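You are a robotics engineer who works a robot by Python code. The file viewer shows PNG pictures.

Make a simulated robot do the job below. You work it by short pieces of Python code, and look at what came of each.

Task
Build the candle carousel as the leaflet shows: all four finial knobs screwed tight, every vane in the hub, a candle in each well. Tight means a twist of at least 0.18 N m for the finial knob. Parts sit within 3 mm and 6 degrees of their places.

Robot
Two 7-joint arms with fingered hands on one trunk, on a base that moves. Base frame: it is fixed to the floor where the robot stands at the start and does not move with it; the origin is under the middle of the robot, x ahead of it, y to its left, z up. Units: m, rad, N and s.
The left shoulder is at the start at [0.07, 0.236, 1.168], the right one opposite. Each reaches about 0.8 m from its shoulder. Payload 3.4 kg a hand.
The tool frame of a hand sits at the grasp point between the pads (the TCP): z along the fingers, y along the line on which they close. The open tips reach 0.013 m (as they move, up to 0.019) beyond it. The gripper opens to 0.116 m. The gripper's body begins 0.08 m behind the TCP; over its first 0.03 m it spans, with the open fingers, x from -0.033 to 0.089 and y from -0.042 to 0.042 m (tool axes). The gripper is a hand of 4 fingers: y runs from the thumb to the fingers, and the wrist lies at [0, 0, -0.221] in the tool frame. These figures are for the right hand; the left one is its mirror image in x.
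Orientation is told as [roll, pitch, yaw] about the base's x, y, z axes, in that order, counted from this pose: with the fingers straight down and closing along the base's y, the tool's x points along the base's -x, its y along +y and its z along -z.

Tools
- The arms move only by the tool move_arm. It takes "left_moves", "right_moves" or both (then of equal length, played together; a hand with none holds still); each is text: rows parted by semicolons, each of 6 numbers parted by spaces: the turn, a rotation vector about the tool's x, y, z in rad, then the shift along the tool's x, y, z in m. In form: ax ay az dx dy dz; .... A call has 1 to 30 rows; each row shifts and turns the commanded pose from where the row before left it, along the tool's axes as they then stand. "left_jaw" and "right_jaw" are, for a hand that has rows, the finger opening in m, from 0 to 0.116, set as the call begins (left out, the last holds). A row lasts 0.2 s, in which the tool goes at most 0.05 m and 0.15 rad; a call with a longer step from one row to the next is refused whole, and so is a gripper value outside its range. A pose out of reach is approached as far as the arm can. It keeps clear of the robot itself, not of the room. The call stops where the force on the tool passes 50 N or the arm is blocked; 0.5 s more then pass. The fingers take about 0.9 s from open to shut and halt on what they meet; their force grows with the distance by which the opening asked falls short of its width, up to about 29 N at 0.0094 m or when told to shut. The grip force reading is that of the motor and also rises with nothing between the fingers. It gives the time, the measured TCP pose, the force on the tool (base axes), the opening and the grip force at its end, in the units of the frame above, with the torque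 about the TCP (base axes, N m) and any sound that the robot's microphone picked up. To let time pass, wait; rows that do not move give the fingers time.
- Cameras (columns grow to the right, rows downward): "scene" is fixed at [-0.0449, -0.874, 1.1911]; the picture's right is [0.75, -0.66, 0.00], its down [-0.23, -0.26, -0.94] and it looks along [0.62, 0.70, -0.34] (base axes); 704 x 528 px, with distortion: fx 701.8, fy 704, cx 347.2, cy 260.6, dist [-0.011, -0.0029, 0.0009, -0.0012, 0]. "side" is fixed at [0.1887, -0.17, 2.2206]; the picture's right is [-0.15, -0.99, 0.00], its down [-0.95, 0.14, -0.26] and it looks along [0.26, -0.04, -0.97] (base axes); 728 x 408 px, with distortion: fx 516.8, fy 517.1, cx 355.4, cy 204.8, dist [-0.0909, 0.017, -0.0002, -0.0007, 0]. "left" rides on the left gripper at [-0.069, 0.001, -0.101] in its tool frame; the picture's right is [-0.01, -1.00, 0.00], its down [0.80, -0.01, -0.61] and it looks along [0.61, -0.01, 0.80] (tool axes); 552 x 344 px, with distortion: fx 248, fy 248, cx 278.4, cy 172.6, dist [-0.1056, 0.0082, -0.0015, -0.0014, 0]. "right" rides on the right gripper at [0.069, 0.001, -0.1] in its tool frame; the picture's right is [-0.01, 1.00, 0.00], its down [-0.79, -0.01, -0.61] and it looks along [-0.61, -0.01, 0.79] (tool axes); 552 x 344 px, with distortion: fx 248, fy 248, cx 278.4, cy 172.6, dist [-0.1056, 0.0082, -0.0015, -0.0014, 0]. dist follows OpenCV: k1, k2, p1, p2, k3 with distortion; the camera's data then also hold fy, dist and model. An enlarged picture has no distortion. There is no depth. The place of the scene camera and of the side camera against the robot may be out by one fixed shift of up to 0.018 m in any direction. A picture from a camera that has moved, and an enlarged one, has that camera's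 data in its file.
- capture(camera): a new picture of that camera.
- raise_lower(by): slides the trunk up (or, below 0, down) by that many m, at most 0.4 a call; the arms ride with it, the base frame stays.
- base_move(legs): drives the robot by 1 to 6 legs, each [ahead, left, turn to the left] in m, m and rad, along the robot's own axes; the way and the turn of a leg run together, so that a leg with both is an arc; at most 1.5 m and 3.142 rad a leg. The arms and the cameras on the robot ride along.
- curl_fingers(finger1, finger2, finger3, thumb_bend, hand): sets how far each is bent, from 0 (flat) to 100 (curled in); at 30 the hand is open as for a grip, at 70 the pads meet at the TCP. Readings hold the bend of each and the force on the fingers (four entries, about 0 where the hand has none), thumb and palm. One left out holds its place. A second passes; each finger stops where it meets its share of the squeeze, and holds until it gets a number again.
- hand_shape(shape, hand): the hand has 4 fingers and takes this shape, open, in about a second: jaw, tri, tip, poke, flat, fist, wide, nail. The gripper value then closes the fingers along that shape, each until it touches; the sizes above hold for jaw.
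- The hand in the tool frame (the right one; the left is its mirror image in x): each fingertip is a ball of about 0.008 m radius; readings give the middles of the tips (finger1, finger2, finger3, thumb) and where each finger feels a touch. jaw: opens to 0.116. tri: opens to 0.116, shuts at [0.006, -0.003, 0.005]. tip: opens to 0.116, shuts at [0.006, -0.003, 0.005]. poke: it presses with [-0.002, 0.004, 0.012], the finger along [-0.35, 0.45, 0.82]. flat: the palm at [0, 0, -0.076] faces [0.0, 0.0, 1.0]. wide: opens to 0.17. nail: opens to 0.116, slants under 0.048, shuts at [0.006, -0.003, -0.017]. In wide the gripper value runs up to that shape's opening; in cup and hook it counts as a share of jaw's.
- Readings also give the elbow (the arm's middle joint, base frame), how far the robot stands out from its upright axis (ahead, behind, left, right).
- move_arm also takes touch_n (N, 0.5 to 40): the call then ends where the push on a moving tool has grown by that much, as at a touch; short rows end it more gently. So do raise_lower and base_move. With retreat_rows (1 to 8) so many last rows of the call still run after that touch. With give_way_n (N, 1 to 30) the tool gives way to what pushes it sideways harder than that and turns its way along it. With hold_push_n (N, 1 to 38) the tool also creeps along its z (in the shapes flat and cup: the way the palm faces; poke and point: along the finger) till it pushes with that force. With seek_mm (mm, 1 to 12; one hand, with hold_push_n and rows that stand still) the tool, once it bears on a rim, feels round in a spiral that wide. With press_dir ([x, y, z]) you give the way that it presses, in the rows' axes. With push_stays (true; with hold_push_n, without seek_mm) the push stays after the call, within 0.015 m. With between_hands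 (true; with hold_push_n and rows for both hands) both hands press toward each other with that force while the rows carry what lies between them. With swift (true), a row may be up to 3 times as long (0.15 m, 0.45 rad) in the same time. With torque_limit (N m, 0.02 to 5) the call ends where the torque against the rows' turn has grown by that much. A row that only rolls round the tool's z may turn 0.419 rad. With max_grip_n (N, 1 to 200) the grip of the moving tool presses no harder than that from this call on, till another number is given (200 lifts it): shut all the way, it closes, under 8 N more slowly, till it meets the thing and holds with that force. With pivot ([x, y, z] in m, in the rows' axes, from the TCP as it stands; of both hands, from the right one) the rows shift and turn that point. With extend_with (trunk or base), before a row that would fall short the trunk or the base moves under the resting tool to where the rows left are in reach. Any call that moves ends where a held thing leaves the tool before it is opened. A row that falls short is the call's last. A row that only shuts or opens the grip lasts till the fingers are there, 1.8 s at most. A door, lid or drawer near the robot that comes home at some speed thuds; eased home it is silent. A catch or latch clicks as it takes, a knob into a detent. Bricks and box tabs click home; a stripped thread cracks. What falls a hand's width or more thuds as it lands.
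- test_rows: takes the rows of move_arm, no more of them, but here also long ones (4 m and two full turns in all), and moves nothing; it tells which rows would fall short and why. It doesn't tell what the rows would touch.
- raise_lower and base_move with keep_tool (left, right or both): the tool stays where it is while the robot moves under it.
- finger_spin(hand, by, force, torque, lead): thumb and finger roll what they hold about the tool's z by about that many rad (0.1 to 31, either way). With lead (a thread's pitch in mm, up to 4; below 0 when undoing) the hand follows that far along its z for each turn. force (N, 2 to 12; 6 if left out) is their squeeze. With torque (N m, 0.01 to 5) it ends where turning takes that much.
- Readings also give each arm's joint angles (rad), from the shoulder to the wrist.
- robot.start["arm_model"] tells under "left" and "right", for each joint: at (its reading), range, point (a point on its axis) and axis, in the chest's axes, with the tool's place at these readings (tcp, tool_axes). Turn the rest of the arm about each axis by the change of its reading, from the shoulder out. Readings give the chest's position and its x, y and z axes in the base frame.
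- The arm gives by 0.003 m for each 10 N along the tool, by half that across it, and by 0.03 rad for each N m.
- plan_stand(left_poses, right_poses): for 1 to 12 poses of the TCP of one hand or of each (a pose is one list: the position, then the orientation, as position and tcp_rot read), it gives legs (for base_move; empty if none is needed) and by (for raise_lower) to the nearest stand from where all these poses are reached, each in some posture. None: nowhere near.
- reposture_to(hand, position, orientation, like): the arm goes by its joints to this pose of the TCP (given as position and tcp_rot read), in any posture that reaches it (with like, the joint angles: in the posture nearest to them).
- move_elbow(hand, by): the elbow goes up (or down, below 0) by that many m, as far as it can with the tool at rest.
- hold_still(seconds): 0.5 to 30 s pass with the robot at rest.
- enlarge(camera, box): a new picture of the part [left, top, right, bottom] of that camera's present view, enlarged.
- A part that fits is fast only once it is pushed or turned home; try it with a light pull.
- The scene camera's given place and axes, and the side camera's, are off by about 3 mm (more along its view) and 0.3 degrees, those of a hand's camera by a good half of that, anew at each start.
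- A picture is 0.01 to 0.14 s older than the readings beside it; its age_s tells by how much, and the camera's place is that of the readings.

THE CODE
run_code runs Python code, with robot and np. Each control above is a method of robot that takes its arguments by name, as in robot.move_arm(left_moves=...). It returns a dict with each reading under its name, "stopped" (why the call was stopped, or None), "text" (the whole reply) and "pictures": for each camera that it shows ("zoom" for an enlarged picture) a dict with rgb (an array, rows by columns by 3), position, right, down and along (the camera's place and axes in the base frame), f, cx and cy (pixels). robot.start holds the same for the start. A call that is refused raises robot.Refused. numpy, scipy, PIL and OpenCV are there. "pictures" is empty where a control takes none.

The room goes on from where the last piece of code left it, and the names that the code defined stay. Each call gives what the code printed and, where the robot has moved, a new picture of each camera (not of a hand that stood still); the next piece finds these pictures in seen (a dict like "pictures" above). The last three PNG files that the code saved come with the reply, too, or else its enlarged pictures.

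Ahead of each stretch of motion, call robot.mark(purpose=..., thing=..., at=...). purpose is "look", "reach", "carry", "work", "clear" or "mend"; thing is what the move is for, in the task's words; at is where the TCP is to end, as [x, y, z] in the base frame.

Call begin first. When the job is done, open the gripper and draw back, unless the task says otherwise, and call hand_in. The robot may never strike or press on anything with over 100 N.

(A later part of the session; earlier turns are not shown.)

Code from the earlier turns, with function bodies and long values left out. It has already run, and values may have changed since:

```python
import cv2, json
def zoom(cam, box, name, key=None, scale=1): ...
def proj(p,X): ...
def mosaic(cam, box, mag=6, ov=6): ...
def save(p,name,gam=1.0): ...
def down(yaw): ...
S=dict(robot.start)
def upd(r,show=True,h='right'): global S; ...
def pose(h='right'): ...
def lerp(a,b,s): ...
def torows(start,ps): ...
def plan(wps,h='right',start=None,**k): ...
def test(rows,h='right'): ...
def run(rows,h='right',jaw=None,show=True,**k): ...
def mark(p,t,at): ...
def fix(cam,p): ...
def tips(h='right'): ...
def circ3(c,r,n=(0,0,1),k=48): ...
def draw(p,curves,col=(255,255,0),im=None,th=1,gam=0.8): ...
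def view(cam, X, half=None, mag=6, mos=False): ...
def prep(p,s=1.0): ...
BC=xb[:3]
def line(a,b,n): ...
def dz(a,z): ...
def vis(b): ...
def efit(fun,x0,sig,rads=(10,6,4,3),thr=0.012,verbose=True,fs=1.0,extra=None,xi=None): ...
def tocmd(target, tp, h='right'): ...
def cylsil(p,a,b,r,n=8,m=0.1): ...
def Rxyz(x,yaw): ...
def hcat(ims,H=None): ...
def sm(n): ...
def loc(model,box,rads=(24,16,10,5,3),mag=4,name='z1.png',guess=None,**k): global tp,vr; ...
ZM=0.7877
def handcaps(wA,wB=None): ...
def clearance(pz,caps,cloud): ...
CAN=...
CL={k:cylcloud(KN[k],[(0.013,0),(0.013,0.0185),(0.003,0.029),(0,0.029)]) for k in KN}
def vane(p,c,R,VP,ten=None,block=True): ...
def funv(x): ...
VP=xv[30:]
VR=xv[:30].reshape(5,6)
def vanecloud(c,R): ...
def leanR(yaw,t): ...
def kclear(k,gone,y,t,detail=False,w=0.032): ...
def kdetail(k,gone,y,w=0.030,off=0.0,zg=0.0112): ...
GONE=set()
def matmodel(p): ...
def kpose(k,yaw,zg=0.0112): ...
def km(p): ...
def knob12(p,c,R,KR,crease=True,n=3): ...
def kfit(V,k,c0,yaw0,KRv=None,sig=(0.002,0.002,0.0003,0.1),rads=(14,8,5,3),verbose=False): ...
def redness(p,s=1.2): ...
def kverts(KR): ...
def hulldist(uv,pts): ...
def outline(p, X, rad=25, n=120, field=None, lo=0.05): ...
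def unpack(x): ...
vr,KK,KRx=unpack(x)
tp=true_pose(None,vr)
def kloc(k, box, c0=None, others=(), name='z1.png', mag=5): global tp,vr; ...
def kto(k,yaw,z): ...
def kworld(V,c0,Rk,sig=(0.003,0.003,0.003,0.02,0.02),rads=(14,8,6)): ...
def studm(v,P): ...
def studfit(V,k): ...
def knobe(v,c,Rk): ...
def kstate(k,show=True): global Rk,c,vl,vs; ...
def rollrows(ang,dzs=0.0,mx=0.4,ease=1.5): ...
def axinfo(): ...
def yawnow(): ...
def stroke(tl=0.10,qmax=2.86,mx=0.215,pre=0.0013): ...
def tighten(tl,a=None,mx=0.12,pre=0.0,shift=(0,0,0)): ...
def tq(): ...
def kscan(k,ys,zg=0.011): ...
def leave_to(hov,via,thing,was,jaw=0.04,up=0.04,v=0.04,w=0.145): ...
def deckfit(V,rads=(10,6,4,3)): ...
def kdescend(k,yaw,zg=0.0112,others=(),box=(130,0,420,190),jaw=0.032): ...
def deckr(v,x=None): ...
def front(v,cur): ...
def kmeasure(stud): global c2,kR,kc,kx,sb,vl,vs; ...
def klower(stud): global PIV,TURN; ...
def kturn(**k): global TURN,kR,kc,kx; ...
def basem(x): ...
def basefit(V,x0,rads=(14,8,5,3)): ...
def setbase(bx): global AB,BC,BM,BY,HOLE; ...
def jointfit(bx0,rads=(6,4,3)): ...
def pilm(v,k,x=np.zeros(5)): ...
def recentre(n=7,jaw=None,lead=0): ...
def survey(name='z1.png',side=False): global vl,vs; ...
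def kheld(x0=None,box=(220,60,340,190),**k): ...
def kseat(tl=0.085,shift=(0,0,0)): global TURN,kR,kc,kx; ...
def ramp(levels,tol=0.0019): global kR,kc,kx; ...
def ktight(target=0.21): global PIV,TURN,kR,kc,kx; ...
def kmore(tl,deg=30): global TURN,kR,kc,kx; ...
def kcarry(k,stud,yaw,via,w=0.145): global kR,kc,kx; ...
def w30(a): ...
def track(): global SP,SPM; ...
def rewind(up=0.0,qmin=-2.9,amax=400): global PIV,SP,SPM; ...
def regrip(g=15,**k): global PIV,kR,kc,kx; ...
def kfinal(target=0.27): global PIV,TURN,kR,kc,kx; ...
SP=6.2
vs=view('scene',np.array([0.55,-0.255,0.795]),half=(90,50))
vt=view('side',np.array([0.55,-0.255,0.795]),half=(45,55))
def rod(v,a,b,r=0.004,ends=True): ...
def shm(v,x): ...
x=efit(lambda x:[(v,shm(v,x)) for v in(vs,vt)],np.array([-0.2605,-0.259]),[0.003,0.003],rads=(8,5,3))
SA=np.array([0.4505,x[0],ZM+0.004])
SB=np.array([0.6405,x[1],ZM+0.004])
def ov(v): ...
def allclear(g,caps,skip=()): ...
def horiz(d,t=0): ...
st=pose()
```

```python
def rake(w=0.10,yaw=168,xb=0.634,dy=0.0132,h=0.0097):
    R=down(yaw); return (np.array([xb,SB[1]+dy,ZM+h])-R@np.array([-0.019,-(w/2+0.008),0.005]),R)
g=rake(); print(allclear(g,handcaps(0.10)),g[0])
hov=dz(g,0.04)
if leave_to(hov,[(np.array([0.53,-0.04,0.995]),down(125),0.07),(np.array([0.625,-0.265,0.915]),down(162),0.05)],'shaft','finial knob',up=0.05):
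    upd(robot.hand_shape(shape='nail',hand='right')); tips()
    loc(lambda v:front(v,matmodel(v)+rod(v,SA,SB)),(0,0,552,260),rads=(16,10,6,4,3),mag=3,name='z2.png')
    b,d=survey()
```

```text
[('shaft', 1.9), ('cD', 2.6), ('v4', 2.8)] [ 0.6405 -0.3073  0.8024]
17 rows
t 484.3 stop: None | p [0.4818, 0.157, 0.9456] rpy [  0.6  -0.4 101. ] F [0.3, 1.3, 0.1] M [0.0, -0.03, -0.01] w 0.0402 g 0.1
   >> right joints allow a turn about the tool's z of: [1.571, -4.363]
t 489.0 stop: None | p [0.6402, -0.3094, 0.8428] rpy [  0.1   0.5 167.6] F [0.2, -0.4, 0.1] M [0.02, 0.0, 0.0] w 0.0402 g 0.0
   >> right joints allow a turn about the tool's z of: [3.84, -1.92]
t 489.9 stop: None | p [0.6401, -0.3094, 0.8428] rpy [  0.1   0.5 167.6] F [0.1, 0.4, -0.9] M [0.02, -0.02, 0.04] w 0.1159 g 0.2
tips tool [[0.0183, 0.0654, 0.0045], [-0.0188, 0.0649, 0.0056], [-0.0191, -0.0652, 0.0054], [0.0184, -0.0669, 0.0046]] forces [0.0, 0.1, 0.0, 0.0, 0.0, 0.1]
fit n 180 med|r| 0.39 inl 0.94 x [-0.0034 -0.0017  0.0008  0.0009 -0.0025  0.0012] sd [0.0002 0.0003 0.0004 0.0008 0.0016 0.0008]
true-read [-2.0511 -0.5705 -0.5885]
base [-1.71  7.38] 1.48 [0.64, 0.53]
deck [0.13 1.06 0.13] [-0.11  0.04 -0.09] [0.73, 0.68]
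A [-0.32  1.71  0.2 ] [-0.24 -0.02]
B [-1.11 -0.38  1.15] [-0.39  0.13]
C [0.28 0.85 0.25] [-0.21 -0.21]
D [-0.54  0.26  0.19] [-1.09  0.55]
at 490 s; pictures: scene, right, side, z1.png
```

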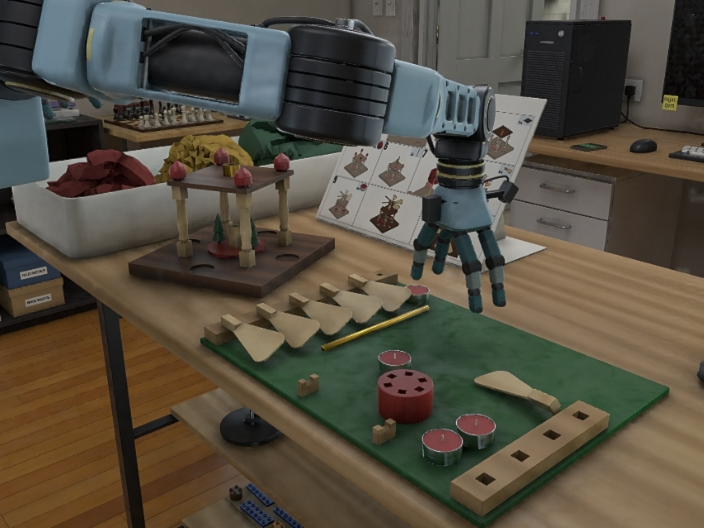

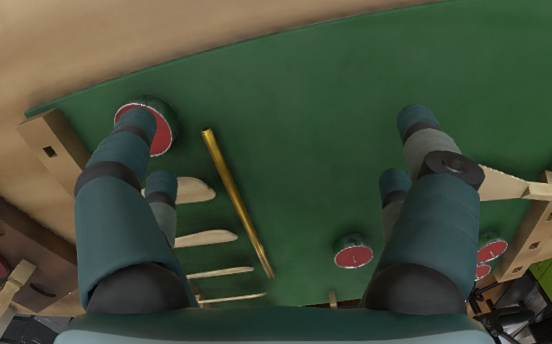

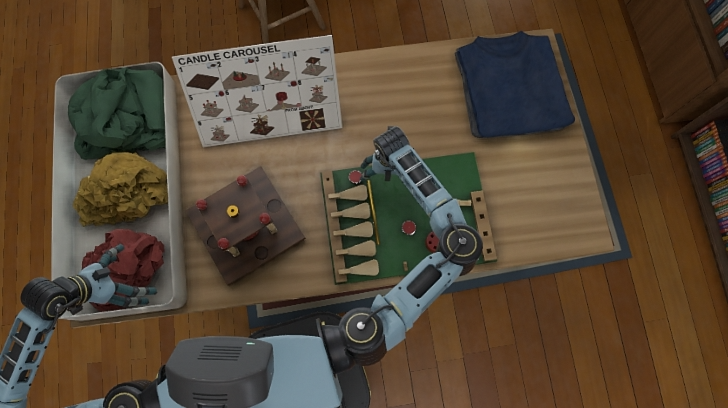

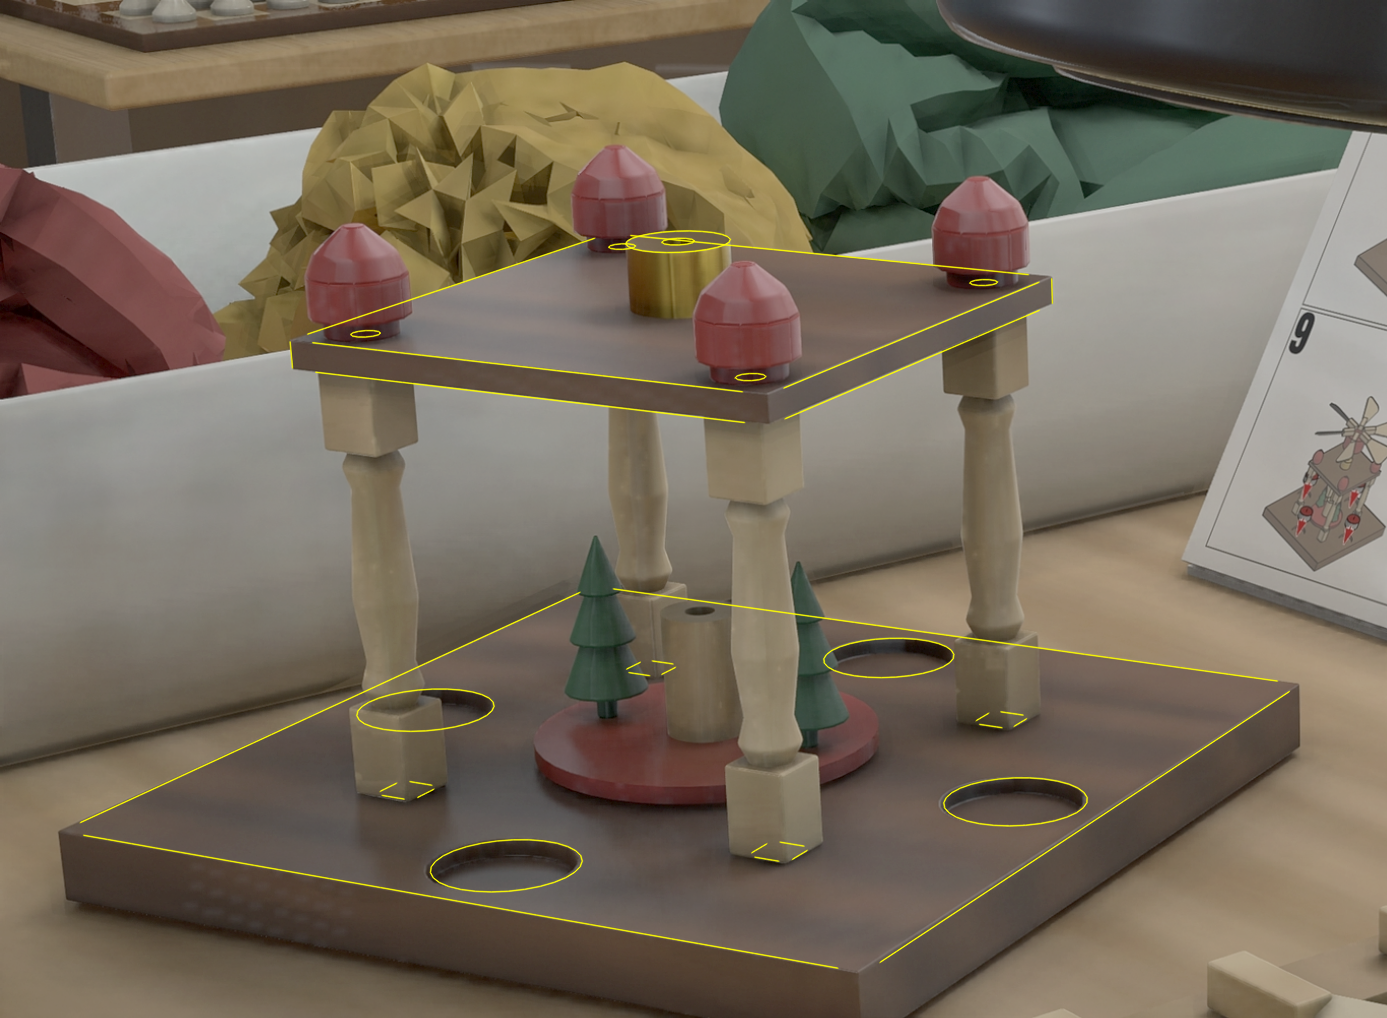

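```python
g=tocmd(rake(h=0.0103),tp); st=pose(); mid=(np.r_[g[0][:2],st[0][2]-0.008],g[1])
mark('reach','shaft',g[0]); run(plan([(mid[0],mid[1],0.004),g],v=0.005,w=0.05,ease=1.5),jaw=0.10,touch_n=2.5); t=tips()
loc(lambda v:front(v,matmodel(v)+rod(v,SA,SB)),(0,0,552,260),rads=(16,10,6,4,3),mag=3,name='z2.png',guess=(pose()[0]+(tp[0]-st[0]),pose()[1]))
print(tp[0]+np.array(S['right_fingertips'])@tp[1].T-[0,0,ZM],SB)
vs=view('scene',SB,half=(50,38)); save(vs,'z1.png',0.7)
```

```text
t 492.5 stop: None | p [0.6421, -0.3063, 0.8043] rpy [ -0.2  -0.6 168.1] F [-0.6, -1.3, 0.4] M [0.0, -0.01, 0.0] w 0.0997 g 0.1
   >> right joints allow a turn about the tool's z of: [3.84, -1.92]
tips tool [[0.0191, 0.0583, 0.0055], [-0.0187, 0.0578, 0.005], [-0.0193, -0.0581, 0.0049], [0.0177, -0.0577, 0.0053]] forces [0.0, 0.0, 0.0, 0.1, 0.1, 0.0]
fit n 86 med|r| 0.21 inl 0.94 x [ 0.0012  0.0002 -0.0011 -0.0036 -0.0013  0.0017] sd [0.0003 0.0002 0.0003 0.0015 0.0023 0.0013]
true-read [-0.7445 -0.835  -1.7869]
[[ 0.6481 -0.3681  0.0091]
 [ 0.6112 -0.3599  0.0099]
 [ 0.6343 -0.2463  0.0101]
 [ 0.6704 -0.2543  0.0094]] [ 0.6405 -0.2598  0.7917]
at 493 s; pictures: scene, right, side, z1.png
```

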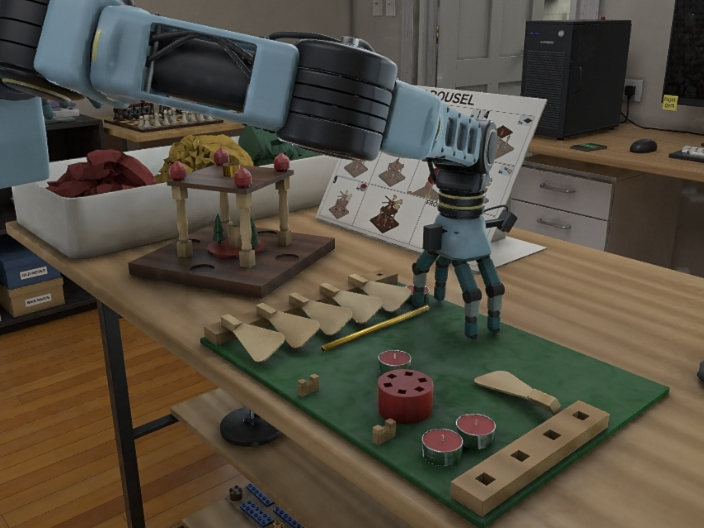

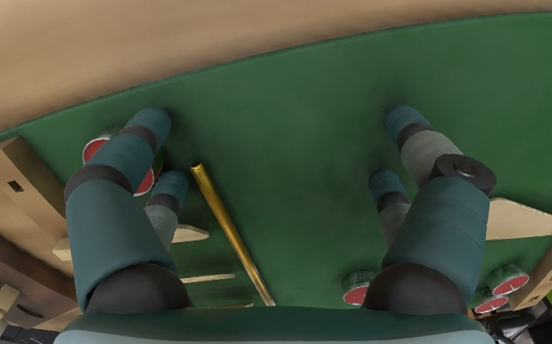

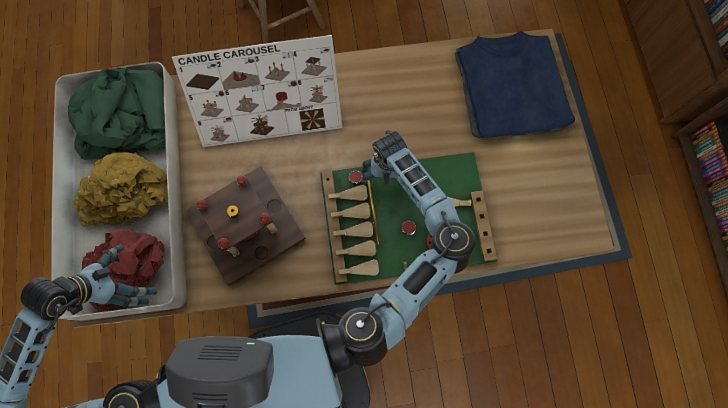

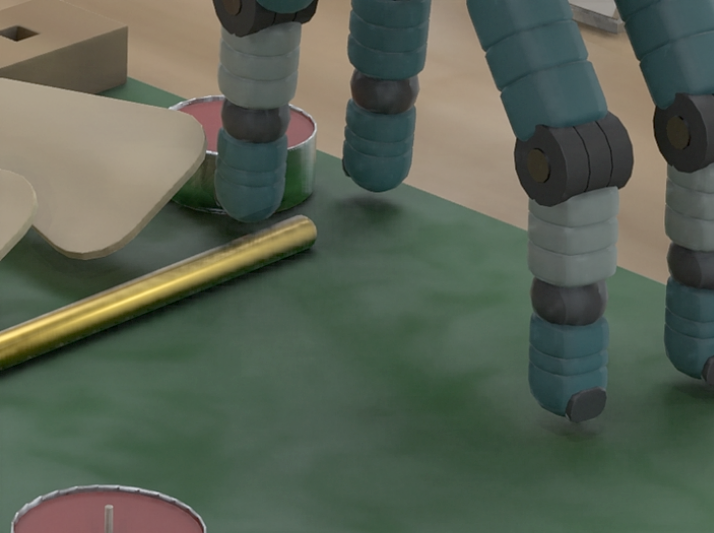

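```python
st=pose(); p1=st[0]+[0,-0.001,-0.0018]; p2=st[0]+[-0.001,-0.014,-0.0018]; p3=st[0]+[-0.012,-0.044,-0.0018]
mark('work','shaft',p3); run(plan([(p1,st[1],0.001),(p2,st[1],0.006),(p3,st[1])],v=0.0035,w=0.05,ease=2),touch_n=5); t=tips()
def shaftfit(a,b,V=None,rads=(25,14,8,5,3)):
    global vs,vt
    c=(a+b)/2; vs=view('scene',c,half=(90,55)); prep(vs); vt=view('side',c,half=(45,55)); prep(vt)
    f=lambda v,x: rod(v,np.array([a[0],x[0],ZM+0.004]),np.array([b[0],x[1],ZM+0.004]))
    x=efit(lambda x:[(v,f(v,x)) for v in(vs,vt)],np.array([a[1],b[1]]),[0.01,0.01],rads=rads)
    save(hcat([draw(v,f(v,x),gam=0.7) for v in(vs,vt)],650),'z1.png'); return x
x=shaftfit(SA,np.array([0.636,-0.30,0]))
```

```text
t 496.2 stop: None | p [0.6308, -0.3491, 0.8017] rpy [ -0.5  -0.5 168.1] F [-0.2, 0.0, -0.5] M [0.01, 0.06, -0.04] w 0.0997 g 0.1
   >> right joints allow a turn about the tool's z of: [4.014, -1.92]
tips tool [[0.0191, 0.0583, 0.0055], [-0.0187, 0.0578, 0.005], [-0.0183, -0.059, 0.0044], [0.0177, -0.0577, 0.0053]] forces [0.1, 0.0, 0.1, 0.1, 0.0, 0.0]
fit n 28 med|r| 1.04 inl 0.68 x [-0.2843 -0.3016] sd [0.0005 0.0004]
at 497 s; pictures: scene, right, side
```

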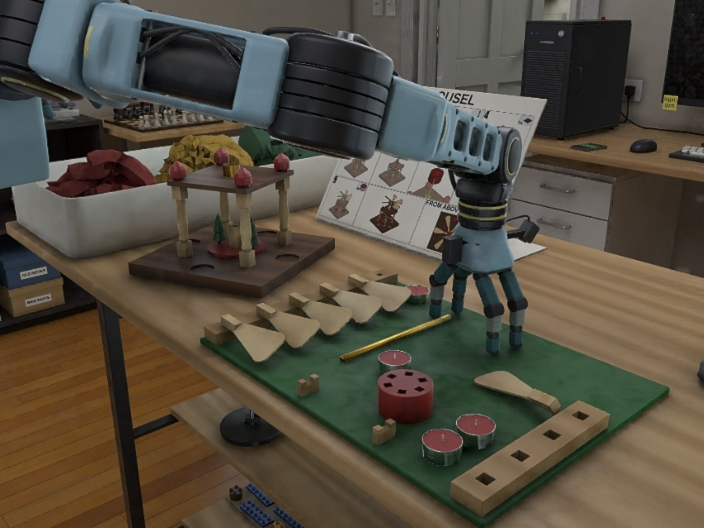

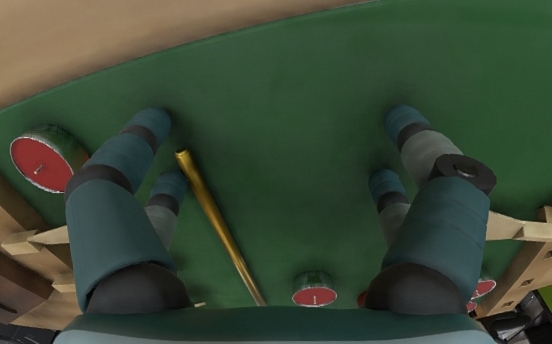

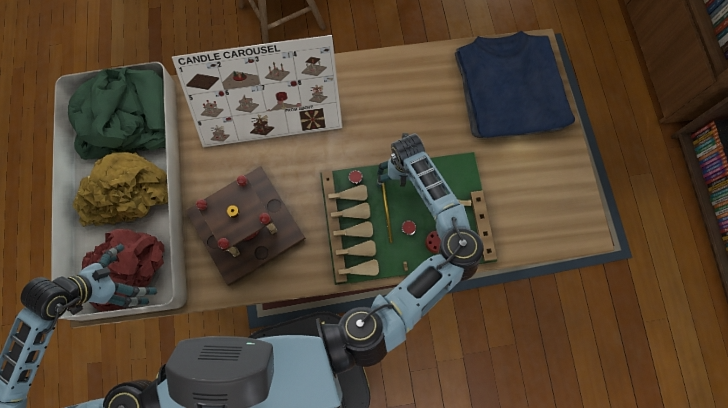

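```python
x=shaftfit(np.array([0.4505,-0.300,0]),np.array([0.6405,-0.301,0]),rads=(14,8,5,3)); SA[1],SB[1]=x
st=pose(); u=(SB-SA)/np.linalg.norm(SB-SA); yaw=180+np.degrees(np.arctan2(u[1],u[0])); G=SB-u*0.029; off=np.array([-0.0008,-0.0008,-0.0017])
hov=(np.r_[G[:2],ZM+0.027]-off,down(yaw)); print(yaw,hov[0])
a=(st[0]+[-0.003,0.010,0.016],lerp(st,hov,0.25)[1])
mark('reach','shaft',hov[0]); run(torows(st,[lerp(st,a,s) for s in (0.3,0.7,1)]),show=False)
st=pose(); run(torows(st,[lerp(st,hov,s) for s in sm(6)]),jaw=0.018); t=tips(); print(S['right_bend'])
vs=view('scene',G+[0,0,0.02],half=(45,40)); v=fix('right',mosaic('right',[170,40,390,240],mag=4)); save(hcat([(255*(q['rgb']/255.)**0.7).astype(np.uint8) for q in(vs,v)],800),'z2.png')
```

```text
fit n 40 med|r| 0.92 inl 0.8 x [-0.2946 -0.2997] sd [0.0003 0.0006]
178.48691920980767 [ 0.6123 -0.2981  0.8164]
t 499.3 stop: None | p [0.6117, -0.2981, 0.8179] rpy [  0.    0.  178.4] F [0.8, 0.1, -0.4] M [0.05, 0.02, -0.01] w 0.0189 g 0.0
   >> right joints allow a turn about the tool's z of: [4.014, -1.92]
tips tool [[0.019, 0.0162, -0.0191], [-0.0184, 0.0161, -0.0187], [-0.0191, -0.0161, -0.0188], [0.0189, -0.0157, -0.0194]] forces [0.1, 0.0, 0.0, 0.0, 0.0, 0.1]
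[71.0, 71.0, 71.0, 48.0]
at 499 s; pictures: scene, right, side, z2.png
```

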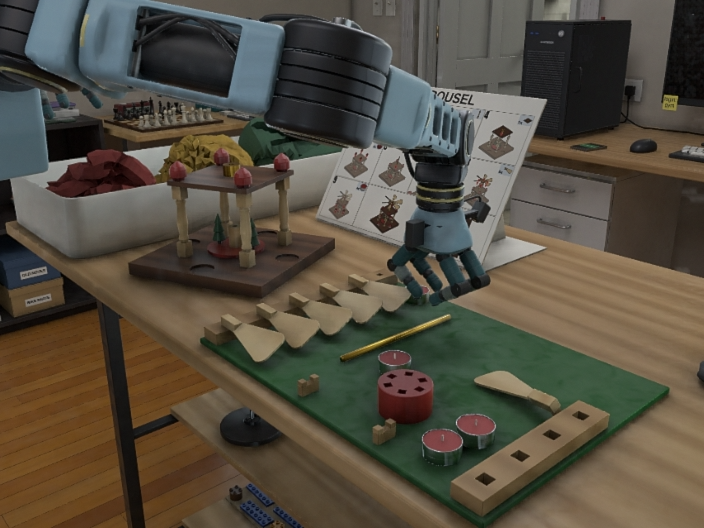

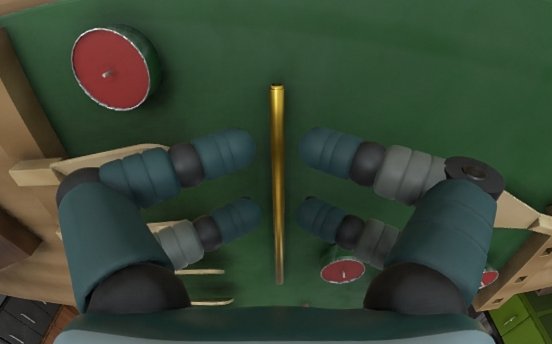

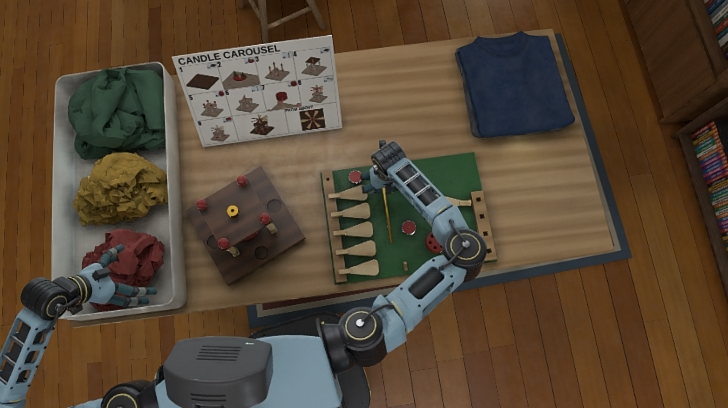

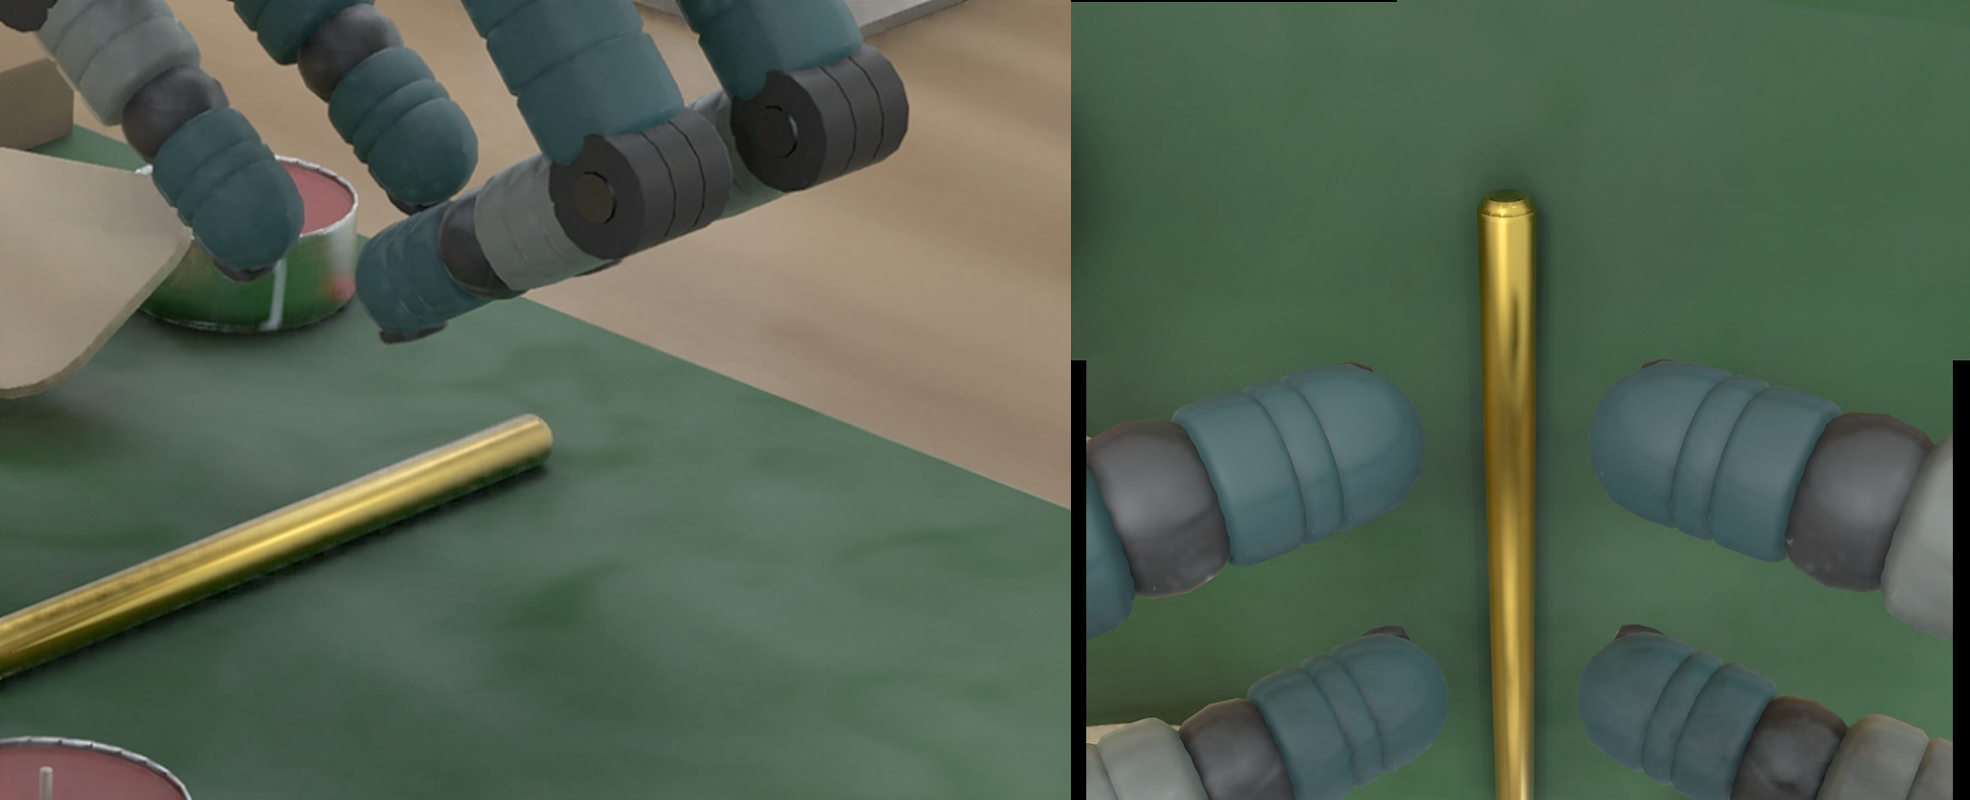

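```python
def shloc(box=(0,0,552,300),name='z2.png',guess=None):
    # hand camera against the things on the mat, then the lying shaft in that view
    global SA,SB
    loc(lambda v:front(v,matmodel(v)),box,rads=(16,10,6,4,3),mag=3,name=None,guess=guess)
    f=lambda x: front(vr,[q[2:] for q in rod(vr,np.array([SA[0],x[0],ZM+0.004]),np.array([SB[0],x[1],ZM+0.004]))])
    x=efit(lambda x:[(vr,f(x))],np.array([SA[1],SB[1]]),[0.006,0.004],rads=(20,12,8,5,3)); SA[1],SB[1]=x
    save(draw(vr,f(x)+[circ3(SB,0.004,(1,0,0),k=12)]+front(vr,matmodel(vr))),name)
    print('shaft in tool',np.round(1000*(np.array([SA,SB])-tp[0])@tp[1],1))
shloc(); u=(SB-SA)/np.linalg.norm(SB-SA); G=SB-u*0.029; nrm=np.array([u[1],-u[0],0])   # nrm points away from the blades
R=down(180+np.degrees(np.arctan2(u[1],u[0]))); w=0.052
r0=tocmd((np.r_[G[:2],ZM+0.0083+0.005]+nrm*(w/2+0.008-0.0155),R),tp); r1=(r0[0]+nrm*(0.005+(G[1]+0.3195)),r0[1]); st=pose()
print(allclear((r0[0]+tp[0]-st[0],R),handcaps(w),skip=('shaft',)),r0[0],r1[0])
mark('work','shaft',r1[0])
run(torows(st,[(st[0]+(np.r_[r0[0][:2],st[0][2]]-st[0])*s,r0[1]) for s in sm(4)]),jaw=w,show=False); tips()
run(plan([(r0[0],r0[1],0.002),r1],v=0.0035,w=0.05,ease=1.5),touch_n=5); tips()
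```

```text
fit n 211 med|r| 0.65 inl 0.83 x [-0.0021 -0.0017 -0.002   0.0001  0.002   0.001 ] sd [0.0001 0.0001 0.0002 0.0005 0.0008 0.0005]
true-read [-1.5172 -1.5362 -2.708 ]
fit n 53 med|r| 0.5 inl 0.96 x [-0.2946 -0.3001] sd [0.0001 0.0001]
shaft in tool [[-159.8   -0.6   23.3]
 [  30.3   -0.4   23.5]]
[('v4', 17.3), ('v3', 26.2), ('cD', 28.9)] [ 0.6125 -0.3162  0.8037] [ 0.6118 -0.3414  0.8037]
tips tool [[0.0193, 0.0306, -0.0102], [-0.019, 0.0316, -0.0111], [-0.0193, -0.0312, -0.011], [0.0196, -0.0319, -0.0115]] forces [0.0, 0.0, 0.0, 0.0, 0.1, 0.0]
t 503.6 stop: None | p [0.6117, -0.3404, 0.8036] rpy [ -0.1   0.  178.3] F [-0.4, -0.4, 0.1] M [0.03, -0.02, -0.04] w 0.0521 g 0.0
   >> right joints allow a turn about the tool's z of: [4.189, -1.745]
tips tool [[0.0193, 0.0306, -0.0102], [-0.019, 0.0316, -0.0111], [-0.0193, -0.0312, -0.011], [0.0196, -0.0319, -0.0115]] forces [0.0, 0.0, 0.0, 0.0, 0.0, 0.1]
at 504 s; pictures: scene, right, side
```

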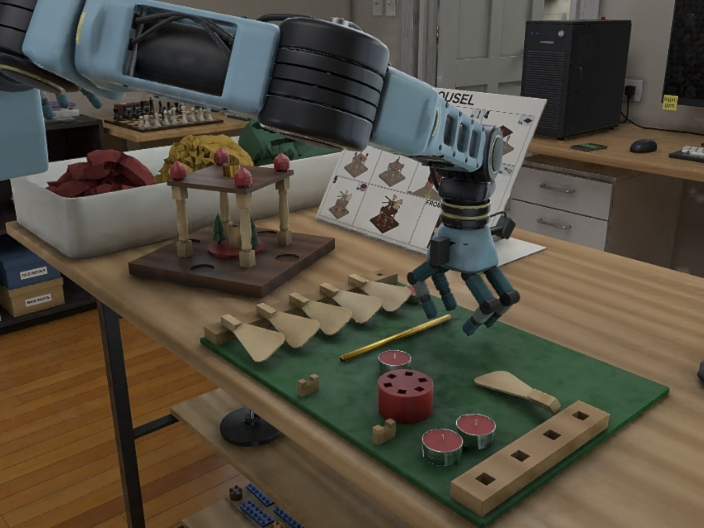

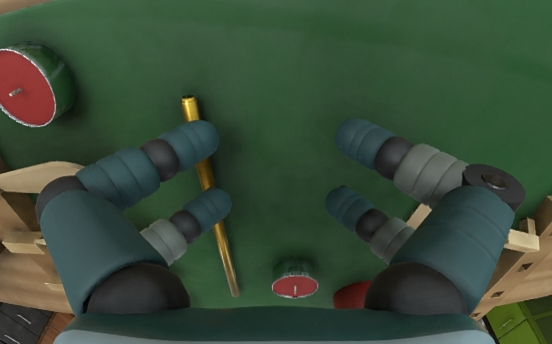

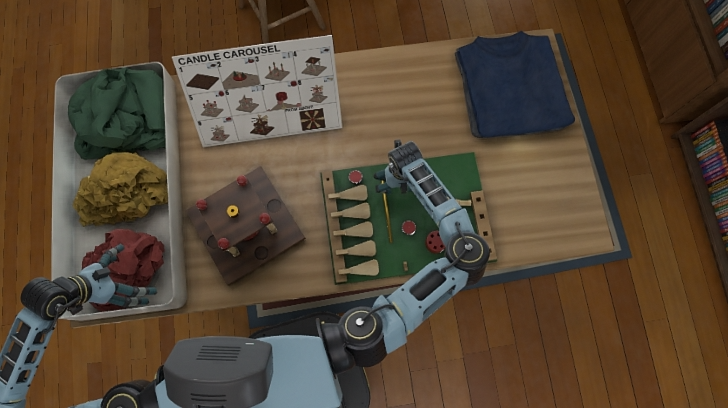

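```python
def handcaps2(ty,tz):
    caps=handcaps(0.05)[12:]
    for sx in(0.019,-0.019):
        for sy in(-1,1):
            b=np.array([0.03,-0.073]); t=np.array([ty,tz]); d=t-b; D=np.linalg.norm(d); aa=(0.045**2-0.0445**2+D*D)/(2*D); hh=np.sqrt(max(0.045**2-aa*aa,0))
            kn=b+d*aa/D+hh*np.array([d[1],-d[0]])/D; P=lambda q:np.array([sx,sy*q[0],q[1]])
            caps+=[(P(b),P(kn),0.0115),(P(kn),P((kn+t)/2),0.0095),(P((kn+t)/2),P(t),0.0085)]
    return caps
st=pose(); off=np.array([-0.0015,-0.0015,-0.0022])
t0=(np.r_[G[:2],ZM+0.0102-0.011]+nrm*(0.0314-0.016),R); print(allclear(t0,handcaps2(0.0314,-0.011),skip=('shaft',)))
r0=(t0[0]-off,R); r1=(r0[0]+nrm*(0.0055+(G[1]+0.3195)),R); top=(np.r_[r0[0][:2],st[0][2]],R)
mark('mend','shaft',r1[0]); run(plan([(top[0],R,0.004),(r0[0],R,0.002),r1],v=0.0045,w=0.05,ease=1.5),touch_n=5); tips()
SA[1]-=0.02; SB[1]-=0.02; shloc(); vs=view('scene',SB-[0.03,0,-0.01],half=(55,40)); save(vs,'z1.png',0.7)
```

```text
[('v4', 6.1), ('v3', 18.1), ('cD', 19.6)]
t 507.4 stop: None | p [0.6108, -0.3382, 0.7924] rpy [ -0.4  -0.1 178.2] F [-0.1, 1.2, 3.4] M [0.12, 0.01, -0.04] w 0.052 g 0.0
   >> right joints allow a turn about the tool's z of: [4.189, -1.745]
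tips tool [[0.0193, 0.0306, -0.0102], [-0.019, 0.0316, -0.0111], [-0.0192, -0.0321, -0.0111], [0.0196, -0.0319, -0.0115]] forces [0.1, 0.0, 3.0, 0.1, 0.9, 0.0]
fit n 139 med|r| 0.6 inl 0.77 x [-0.0026 -0.0012 -0.0003  0.0005  0.0002  0.0019] sd [0.0001 0.0002 0.0002 0.0005 0.0011 0.0009]
true-read [-0.591  -0.9512 -2.7745]
fit n 27 med|r| 0.38 inl 0.7 x [-0.3115 -0.3199] sd [0.0003 0.0001]
shaft in tool [[-160.4  -23.    -2.6]
 [  29.7  -20.1   -1.9]]
at 507 s; pictures: scene, right, side, z1.png
```

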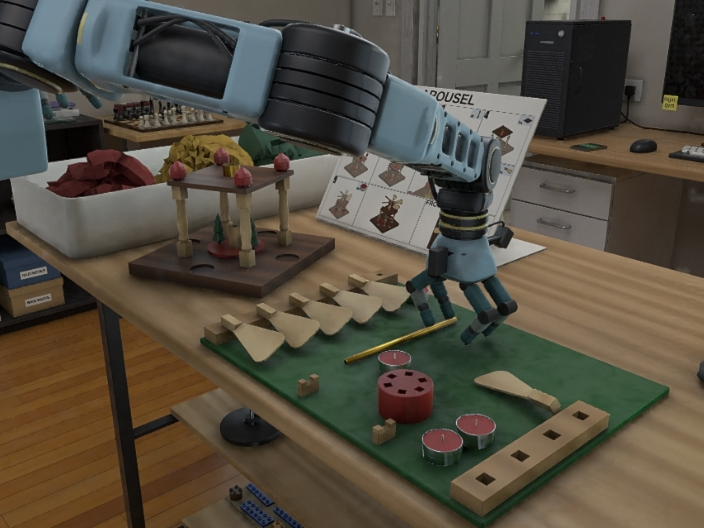

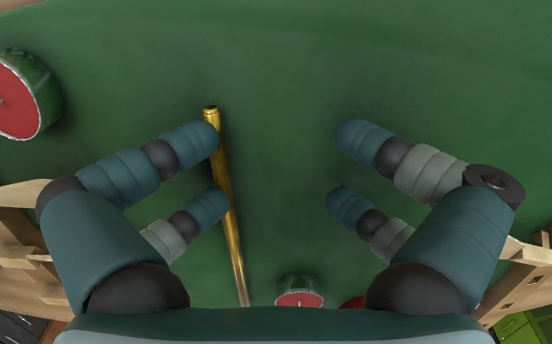

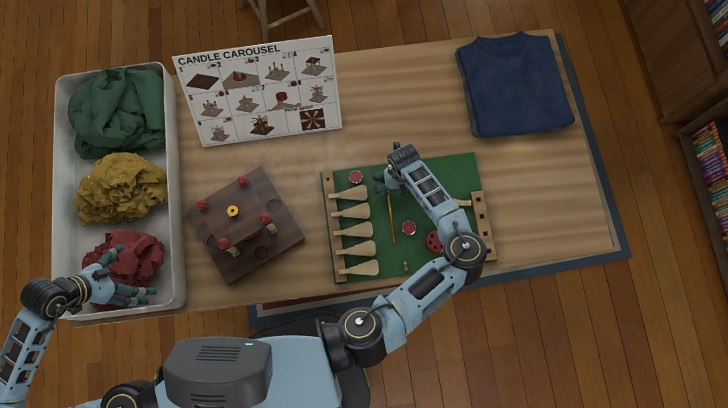

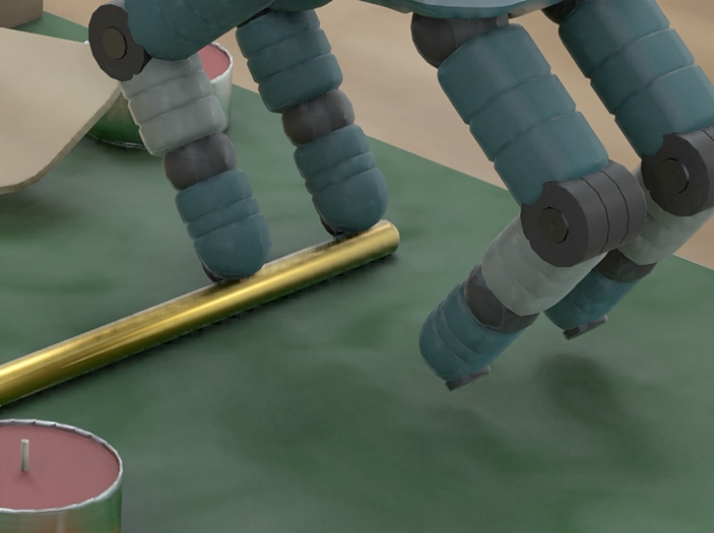

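```python
def shpose(h):
    u=(SB-SA)/np.linalg.norm(SB-SA); G=SB-u*0.029
    return (np.r_[G[:2],ZM+h],down(180+np.degrees(np.arctan2(u[1],u[0]))))
st=pose(); g=tocmd(shpose(0.008),tp); print(allclear(shpose(-0.0095),handcaps2(0.016,-0.019),skip=('shaft',)))
mark('reach','shaft',tocmd(shpose(-0.0095),tp)[0]); run(plan([(st[0]+[0,0.003,0.007],st[1],0.003),g],v=0.007,w=0.05,ease=1),show=False)
run([np.zeros(6)],jaw=0.018); tips(); shloc()
vs=view('scene',SB-[0.03,0,-0.01],half=(55,40)); save(vs,'z1.png',0.7); print('TCP over mat',tp[0][2]-ZM)
```

```text
[('v4', 4.2), ('cD', 16.4), ('v3', 20.9)]
t 510.6 stop: None | p [0.6132, -0.3188, 0.7967] rpy [  0.3  -0.5 177.2] F [-0.4, -0.3, 0.0] M [0.01, 0.03, 0.0] w 0.0172 g 0.1
   >> right joints allow a turn about the tool's z of: [4.014, -1.745]
tips tool [[0.019, 0.0157, -0.0181], [-0.0181, 0.016, -0.0176], [-0.0193, -0.016, -0.0174], [0.0187, -0.0165, -0.0169]] forces [0.0, 0.1, 0.0, 0.1, 0.0, 0.0]
fit n 187 med|r| 0.58 inl 0.82 x [-0.0025 -0.0019 -0.0005 -0.0004 -0.0007  0.0008] sd [0.0001 0.0002 0.0001 0.0004 0.0008 0.0007]
true-read [-2.0708 -1.0778 -2.561 ]
fit n 28 med|r| 0.14 inl 1.0 x [-0.3115 -0.3198] sd [0.0002 0.0001]
shaft in tool [[-160.8   -1.     3.3]
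 [  29.4   -1.4    2.3]]
TCP over mat 0.0064390306554859
at 511 s; pictures: scene, right, side, z1.png
```

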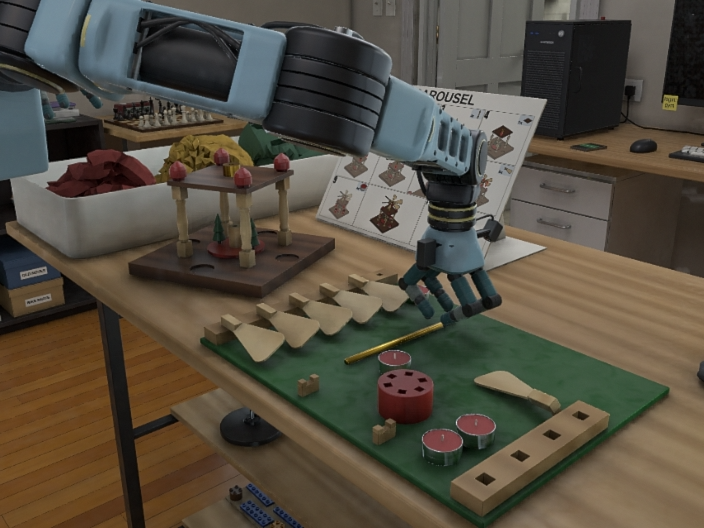

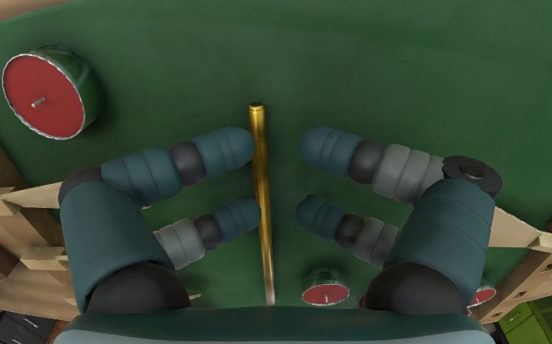

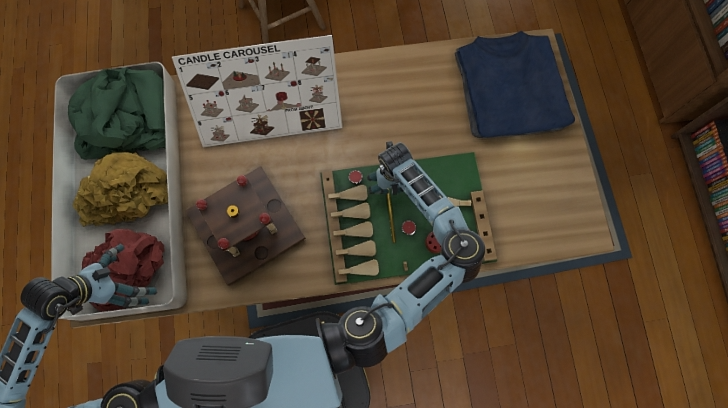

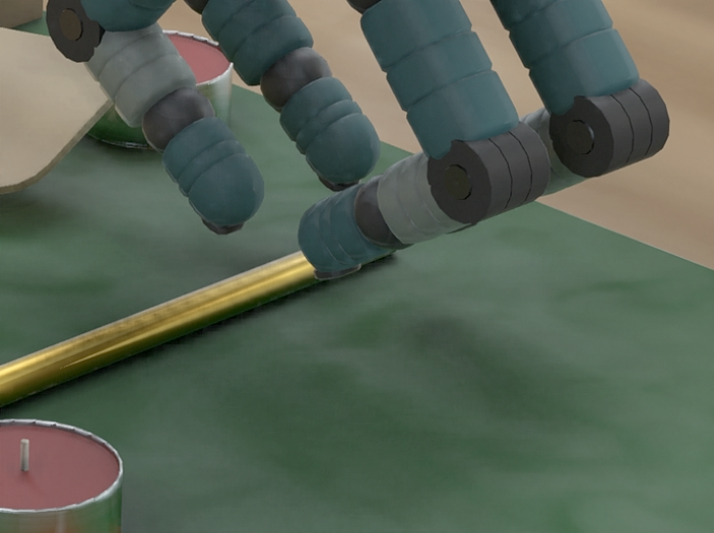

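```python
for i in range(2):
    v=fix('right',mosaic('right',[190,70,370,300],mag=3)); v.update({k:vr[k] for k in('position','right','down','along')}); prep(v)
    g=cv2.GaussianBlur(v['rgb'].astype(np.float32),(0,0),1.5); yel=(g[...,0]-g[...,2])/(g.sum(2)+20)
    out=[]
    for X in (0.634,0.56,0.52):
        ys=np.arange(-0.335,-0.295,0.0002); uv=proj(v,np.c_[np.full(len(ys),X),ys,np.full(len(ys),ZM+0.004)]).astype(np.float32)
        q=cv2.remap(yel,uv[:,:1],uv[:,1:],cv2.INTER_LINEAR).ravel(); m=q>0.15; out.append(round(float(ys[m].mean()),4) if m.any() else None)
    print(S['clock'],out)
    if i==0: upd(robot.hold_still(seconds=0.5),False)
save(draw(v,rod(v,SA,SB)),'z1.png')
```

```text
510.6 [-0.3116, -0.3083, -0.3066]
511.1 [-0.3116, -0.3083, -0.3065]
at 511 s; pictures: scene, side, z1.png
```

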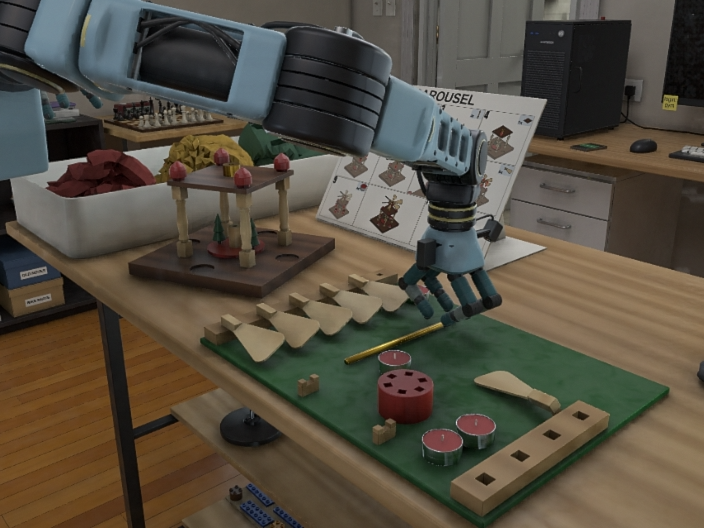

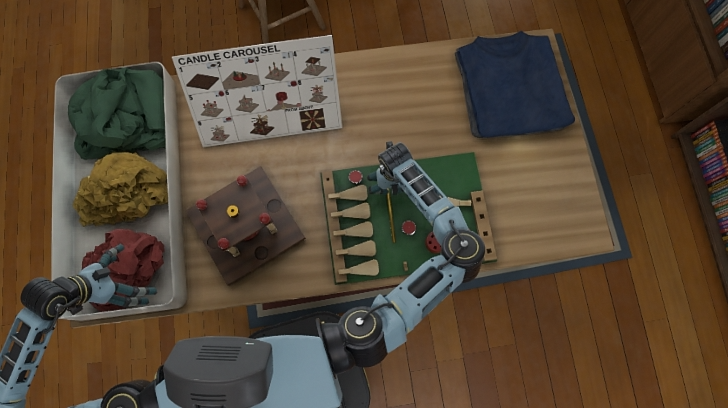

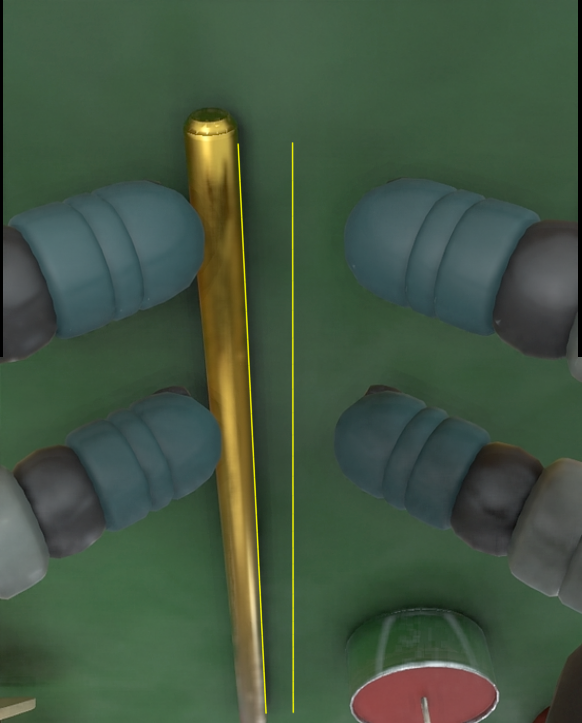

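```python
SB[1]=-0.3119; SA[1]=-0.3034
u=(SB-SA)/np.linalg.norm(SB-SA); nrm=np.array([u[1],-u[0],0])
for ty,tz in((0.016,-0.018),(0.0185,-0.017),(0.020,-0.0165)):
    for e in (0.0115,0.0125):
        g=shpose(0.0095+tz); g=(g[0]+nrm*(ty-e),g[1]); print(ty,e,round(g[0][1],4),allclear(g,handcaps2(ty,tz),skip=('shaft',)))
```

```text
0.016 0.0115 -0.3151 [('v4', 2.4), ('cD', 14.5), ('v3', 19.0)]
0.016 0.0125 -0.3141 [('v4', 1.8), ('cD', 13.8), ('v3', 18.6)]
0.0185 0.0115 -0.3176 [('v4', 4.5), ('cD', 16.3), ('v3', 19.5)]
0.0185 0.0125 -0.3166 [('v4', 3.9), ('cD', 15.6), ('v3', 19.1)]
0.02 0.0115 -0.3191 [('v4', 5.8), ('cD', 17.4), ('v3', 19.9)]
0.02 0.0125 -0.3181 [('v4', 5.1), ('cD', 16.7), ('v3', 19.5)]
at 511 s; pictures: none, as the robot has not moved
```

```python
g=shpose(-0.0075); g=tocmd((g[0]+nrm*0.006,g[1]),tp); st=pose()
mark('reach','shaft',g[0]); a=(np.r_[g[0][:2],st[0][2]-0.002],g[1])
run(torows(st,[lerp(st,a,0.5),a]+line(a,dz(g,-0.005),9)),jaw=0.023,touch_n=3); tips(); print(S['right_position'][2]-g[0][2])
def shview():
    global vs,v
    vs=view('scene',pose()[0]+[0,0,0.015],half=(55,40)); v=fix('right',mosaic('right',[170,70,390,280],mag=4)); save(hcat([(255*(q['rgb']/255.)**0.7).astype(np.uint8) for q in(vs,v)],700),'z2.png')
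shview()
```

```text
t 514.1 stop: stopped in row 11 (right hand): the force on the tool changed by as much as was asked; the commanded pose now lies on the row's line, as far along as the tool got | p [0.6129, -0.3156, 0.7798] rpy [ -0.1  -0.2 177.3] F [0.2, -0.1, 0.5] M [0.0, 0.01, 0.02] w 0.0222 g 0.0
   >> right joints allow a turn about the tool's z of: [4.014, -1.745] / stopped in row 11 (right hand): the force on the tool changed by as much as was asked; the commanded pose now lies on the row's line, as far along as the tool got
tips tool [[0.0189, 0.0198, -0.0172], [-0.0189, 0.0187, -0.0167], [-0.0191, -0.0193, -0.0168], [0.0197, -0.0189, -0.0174]] forces [0.0, 0.0, 0.0, 0.2, 0.1, 0.0]
-0.002960969344514064
at 514 s; pictures: scene, right, side, z2.png
```

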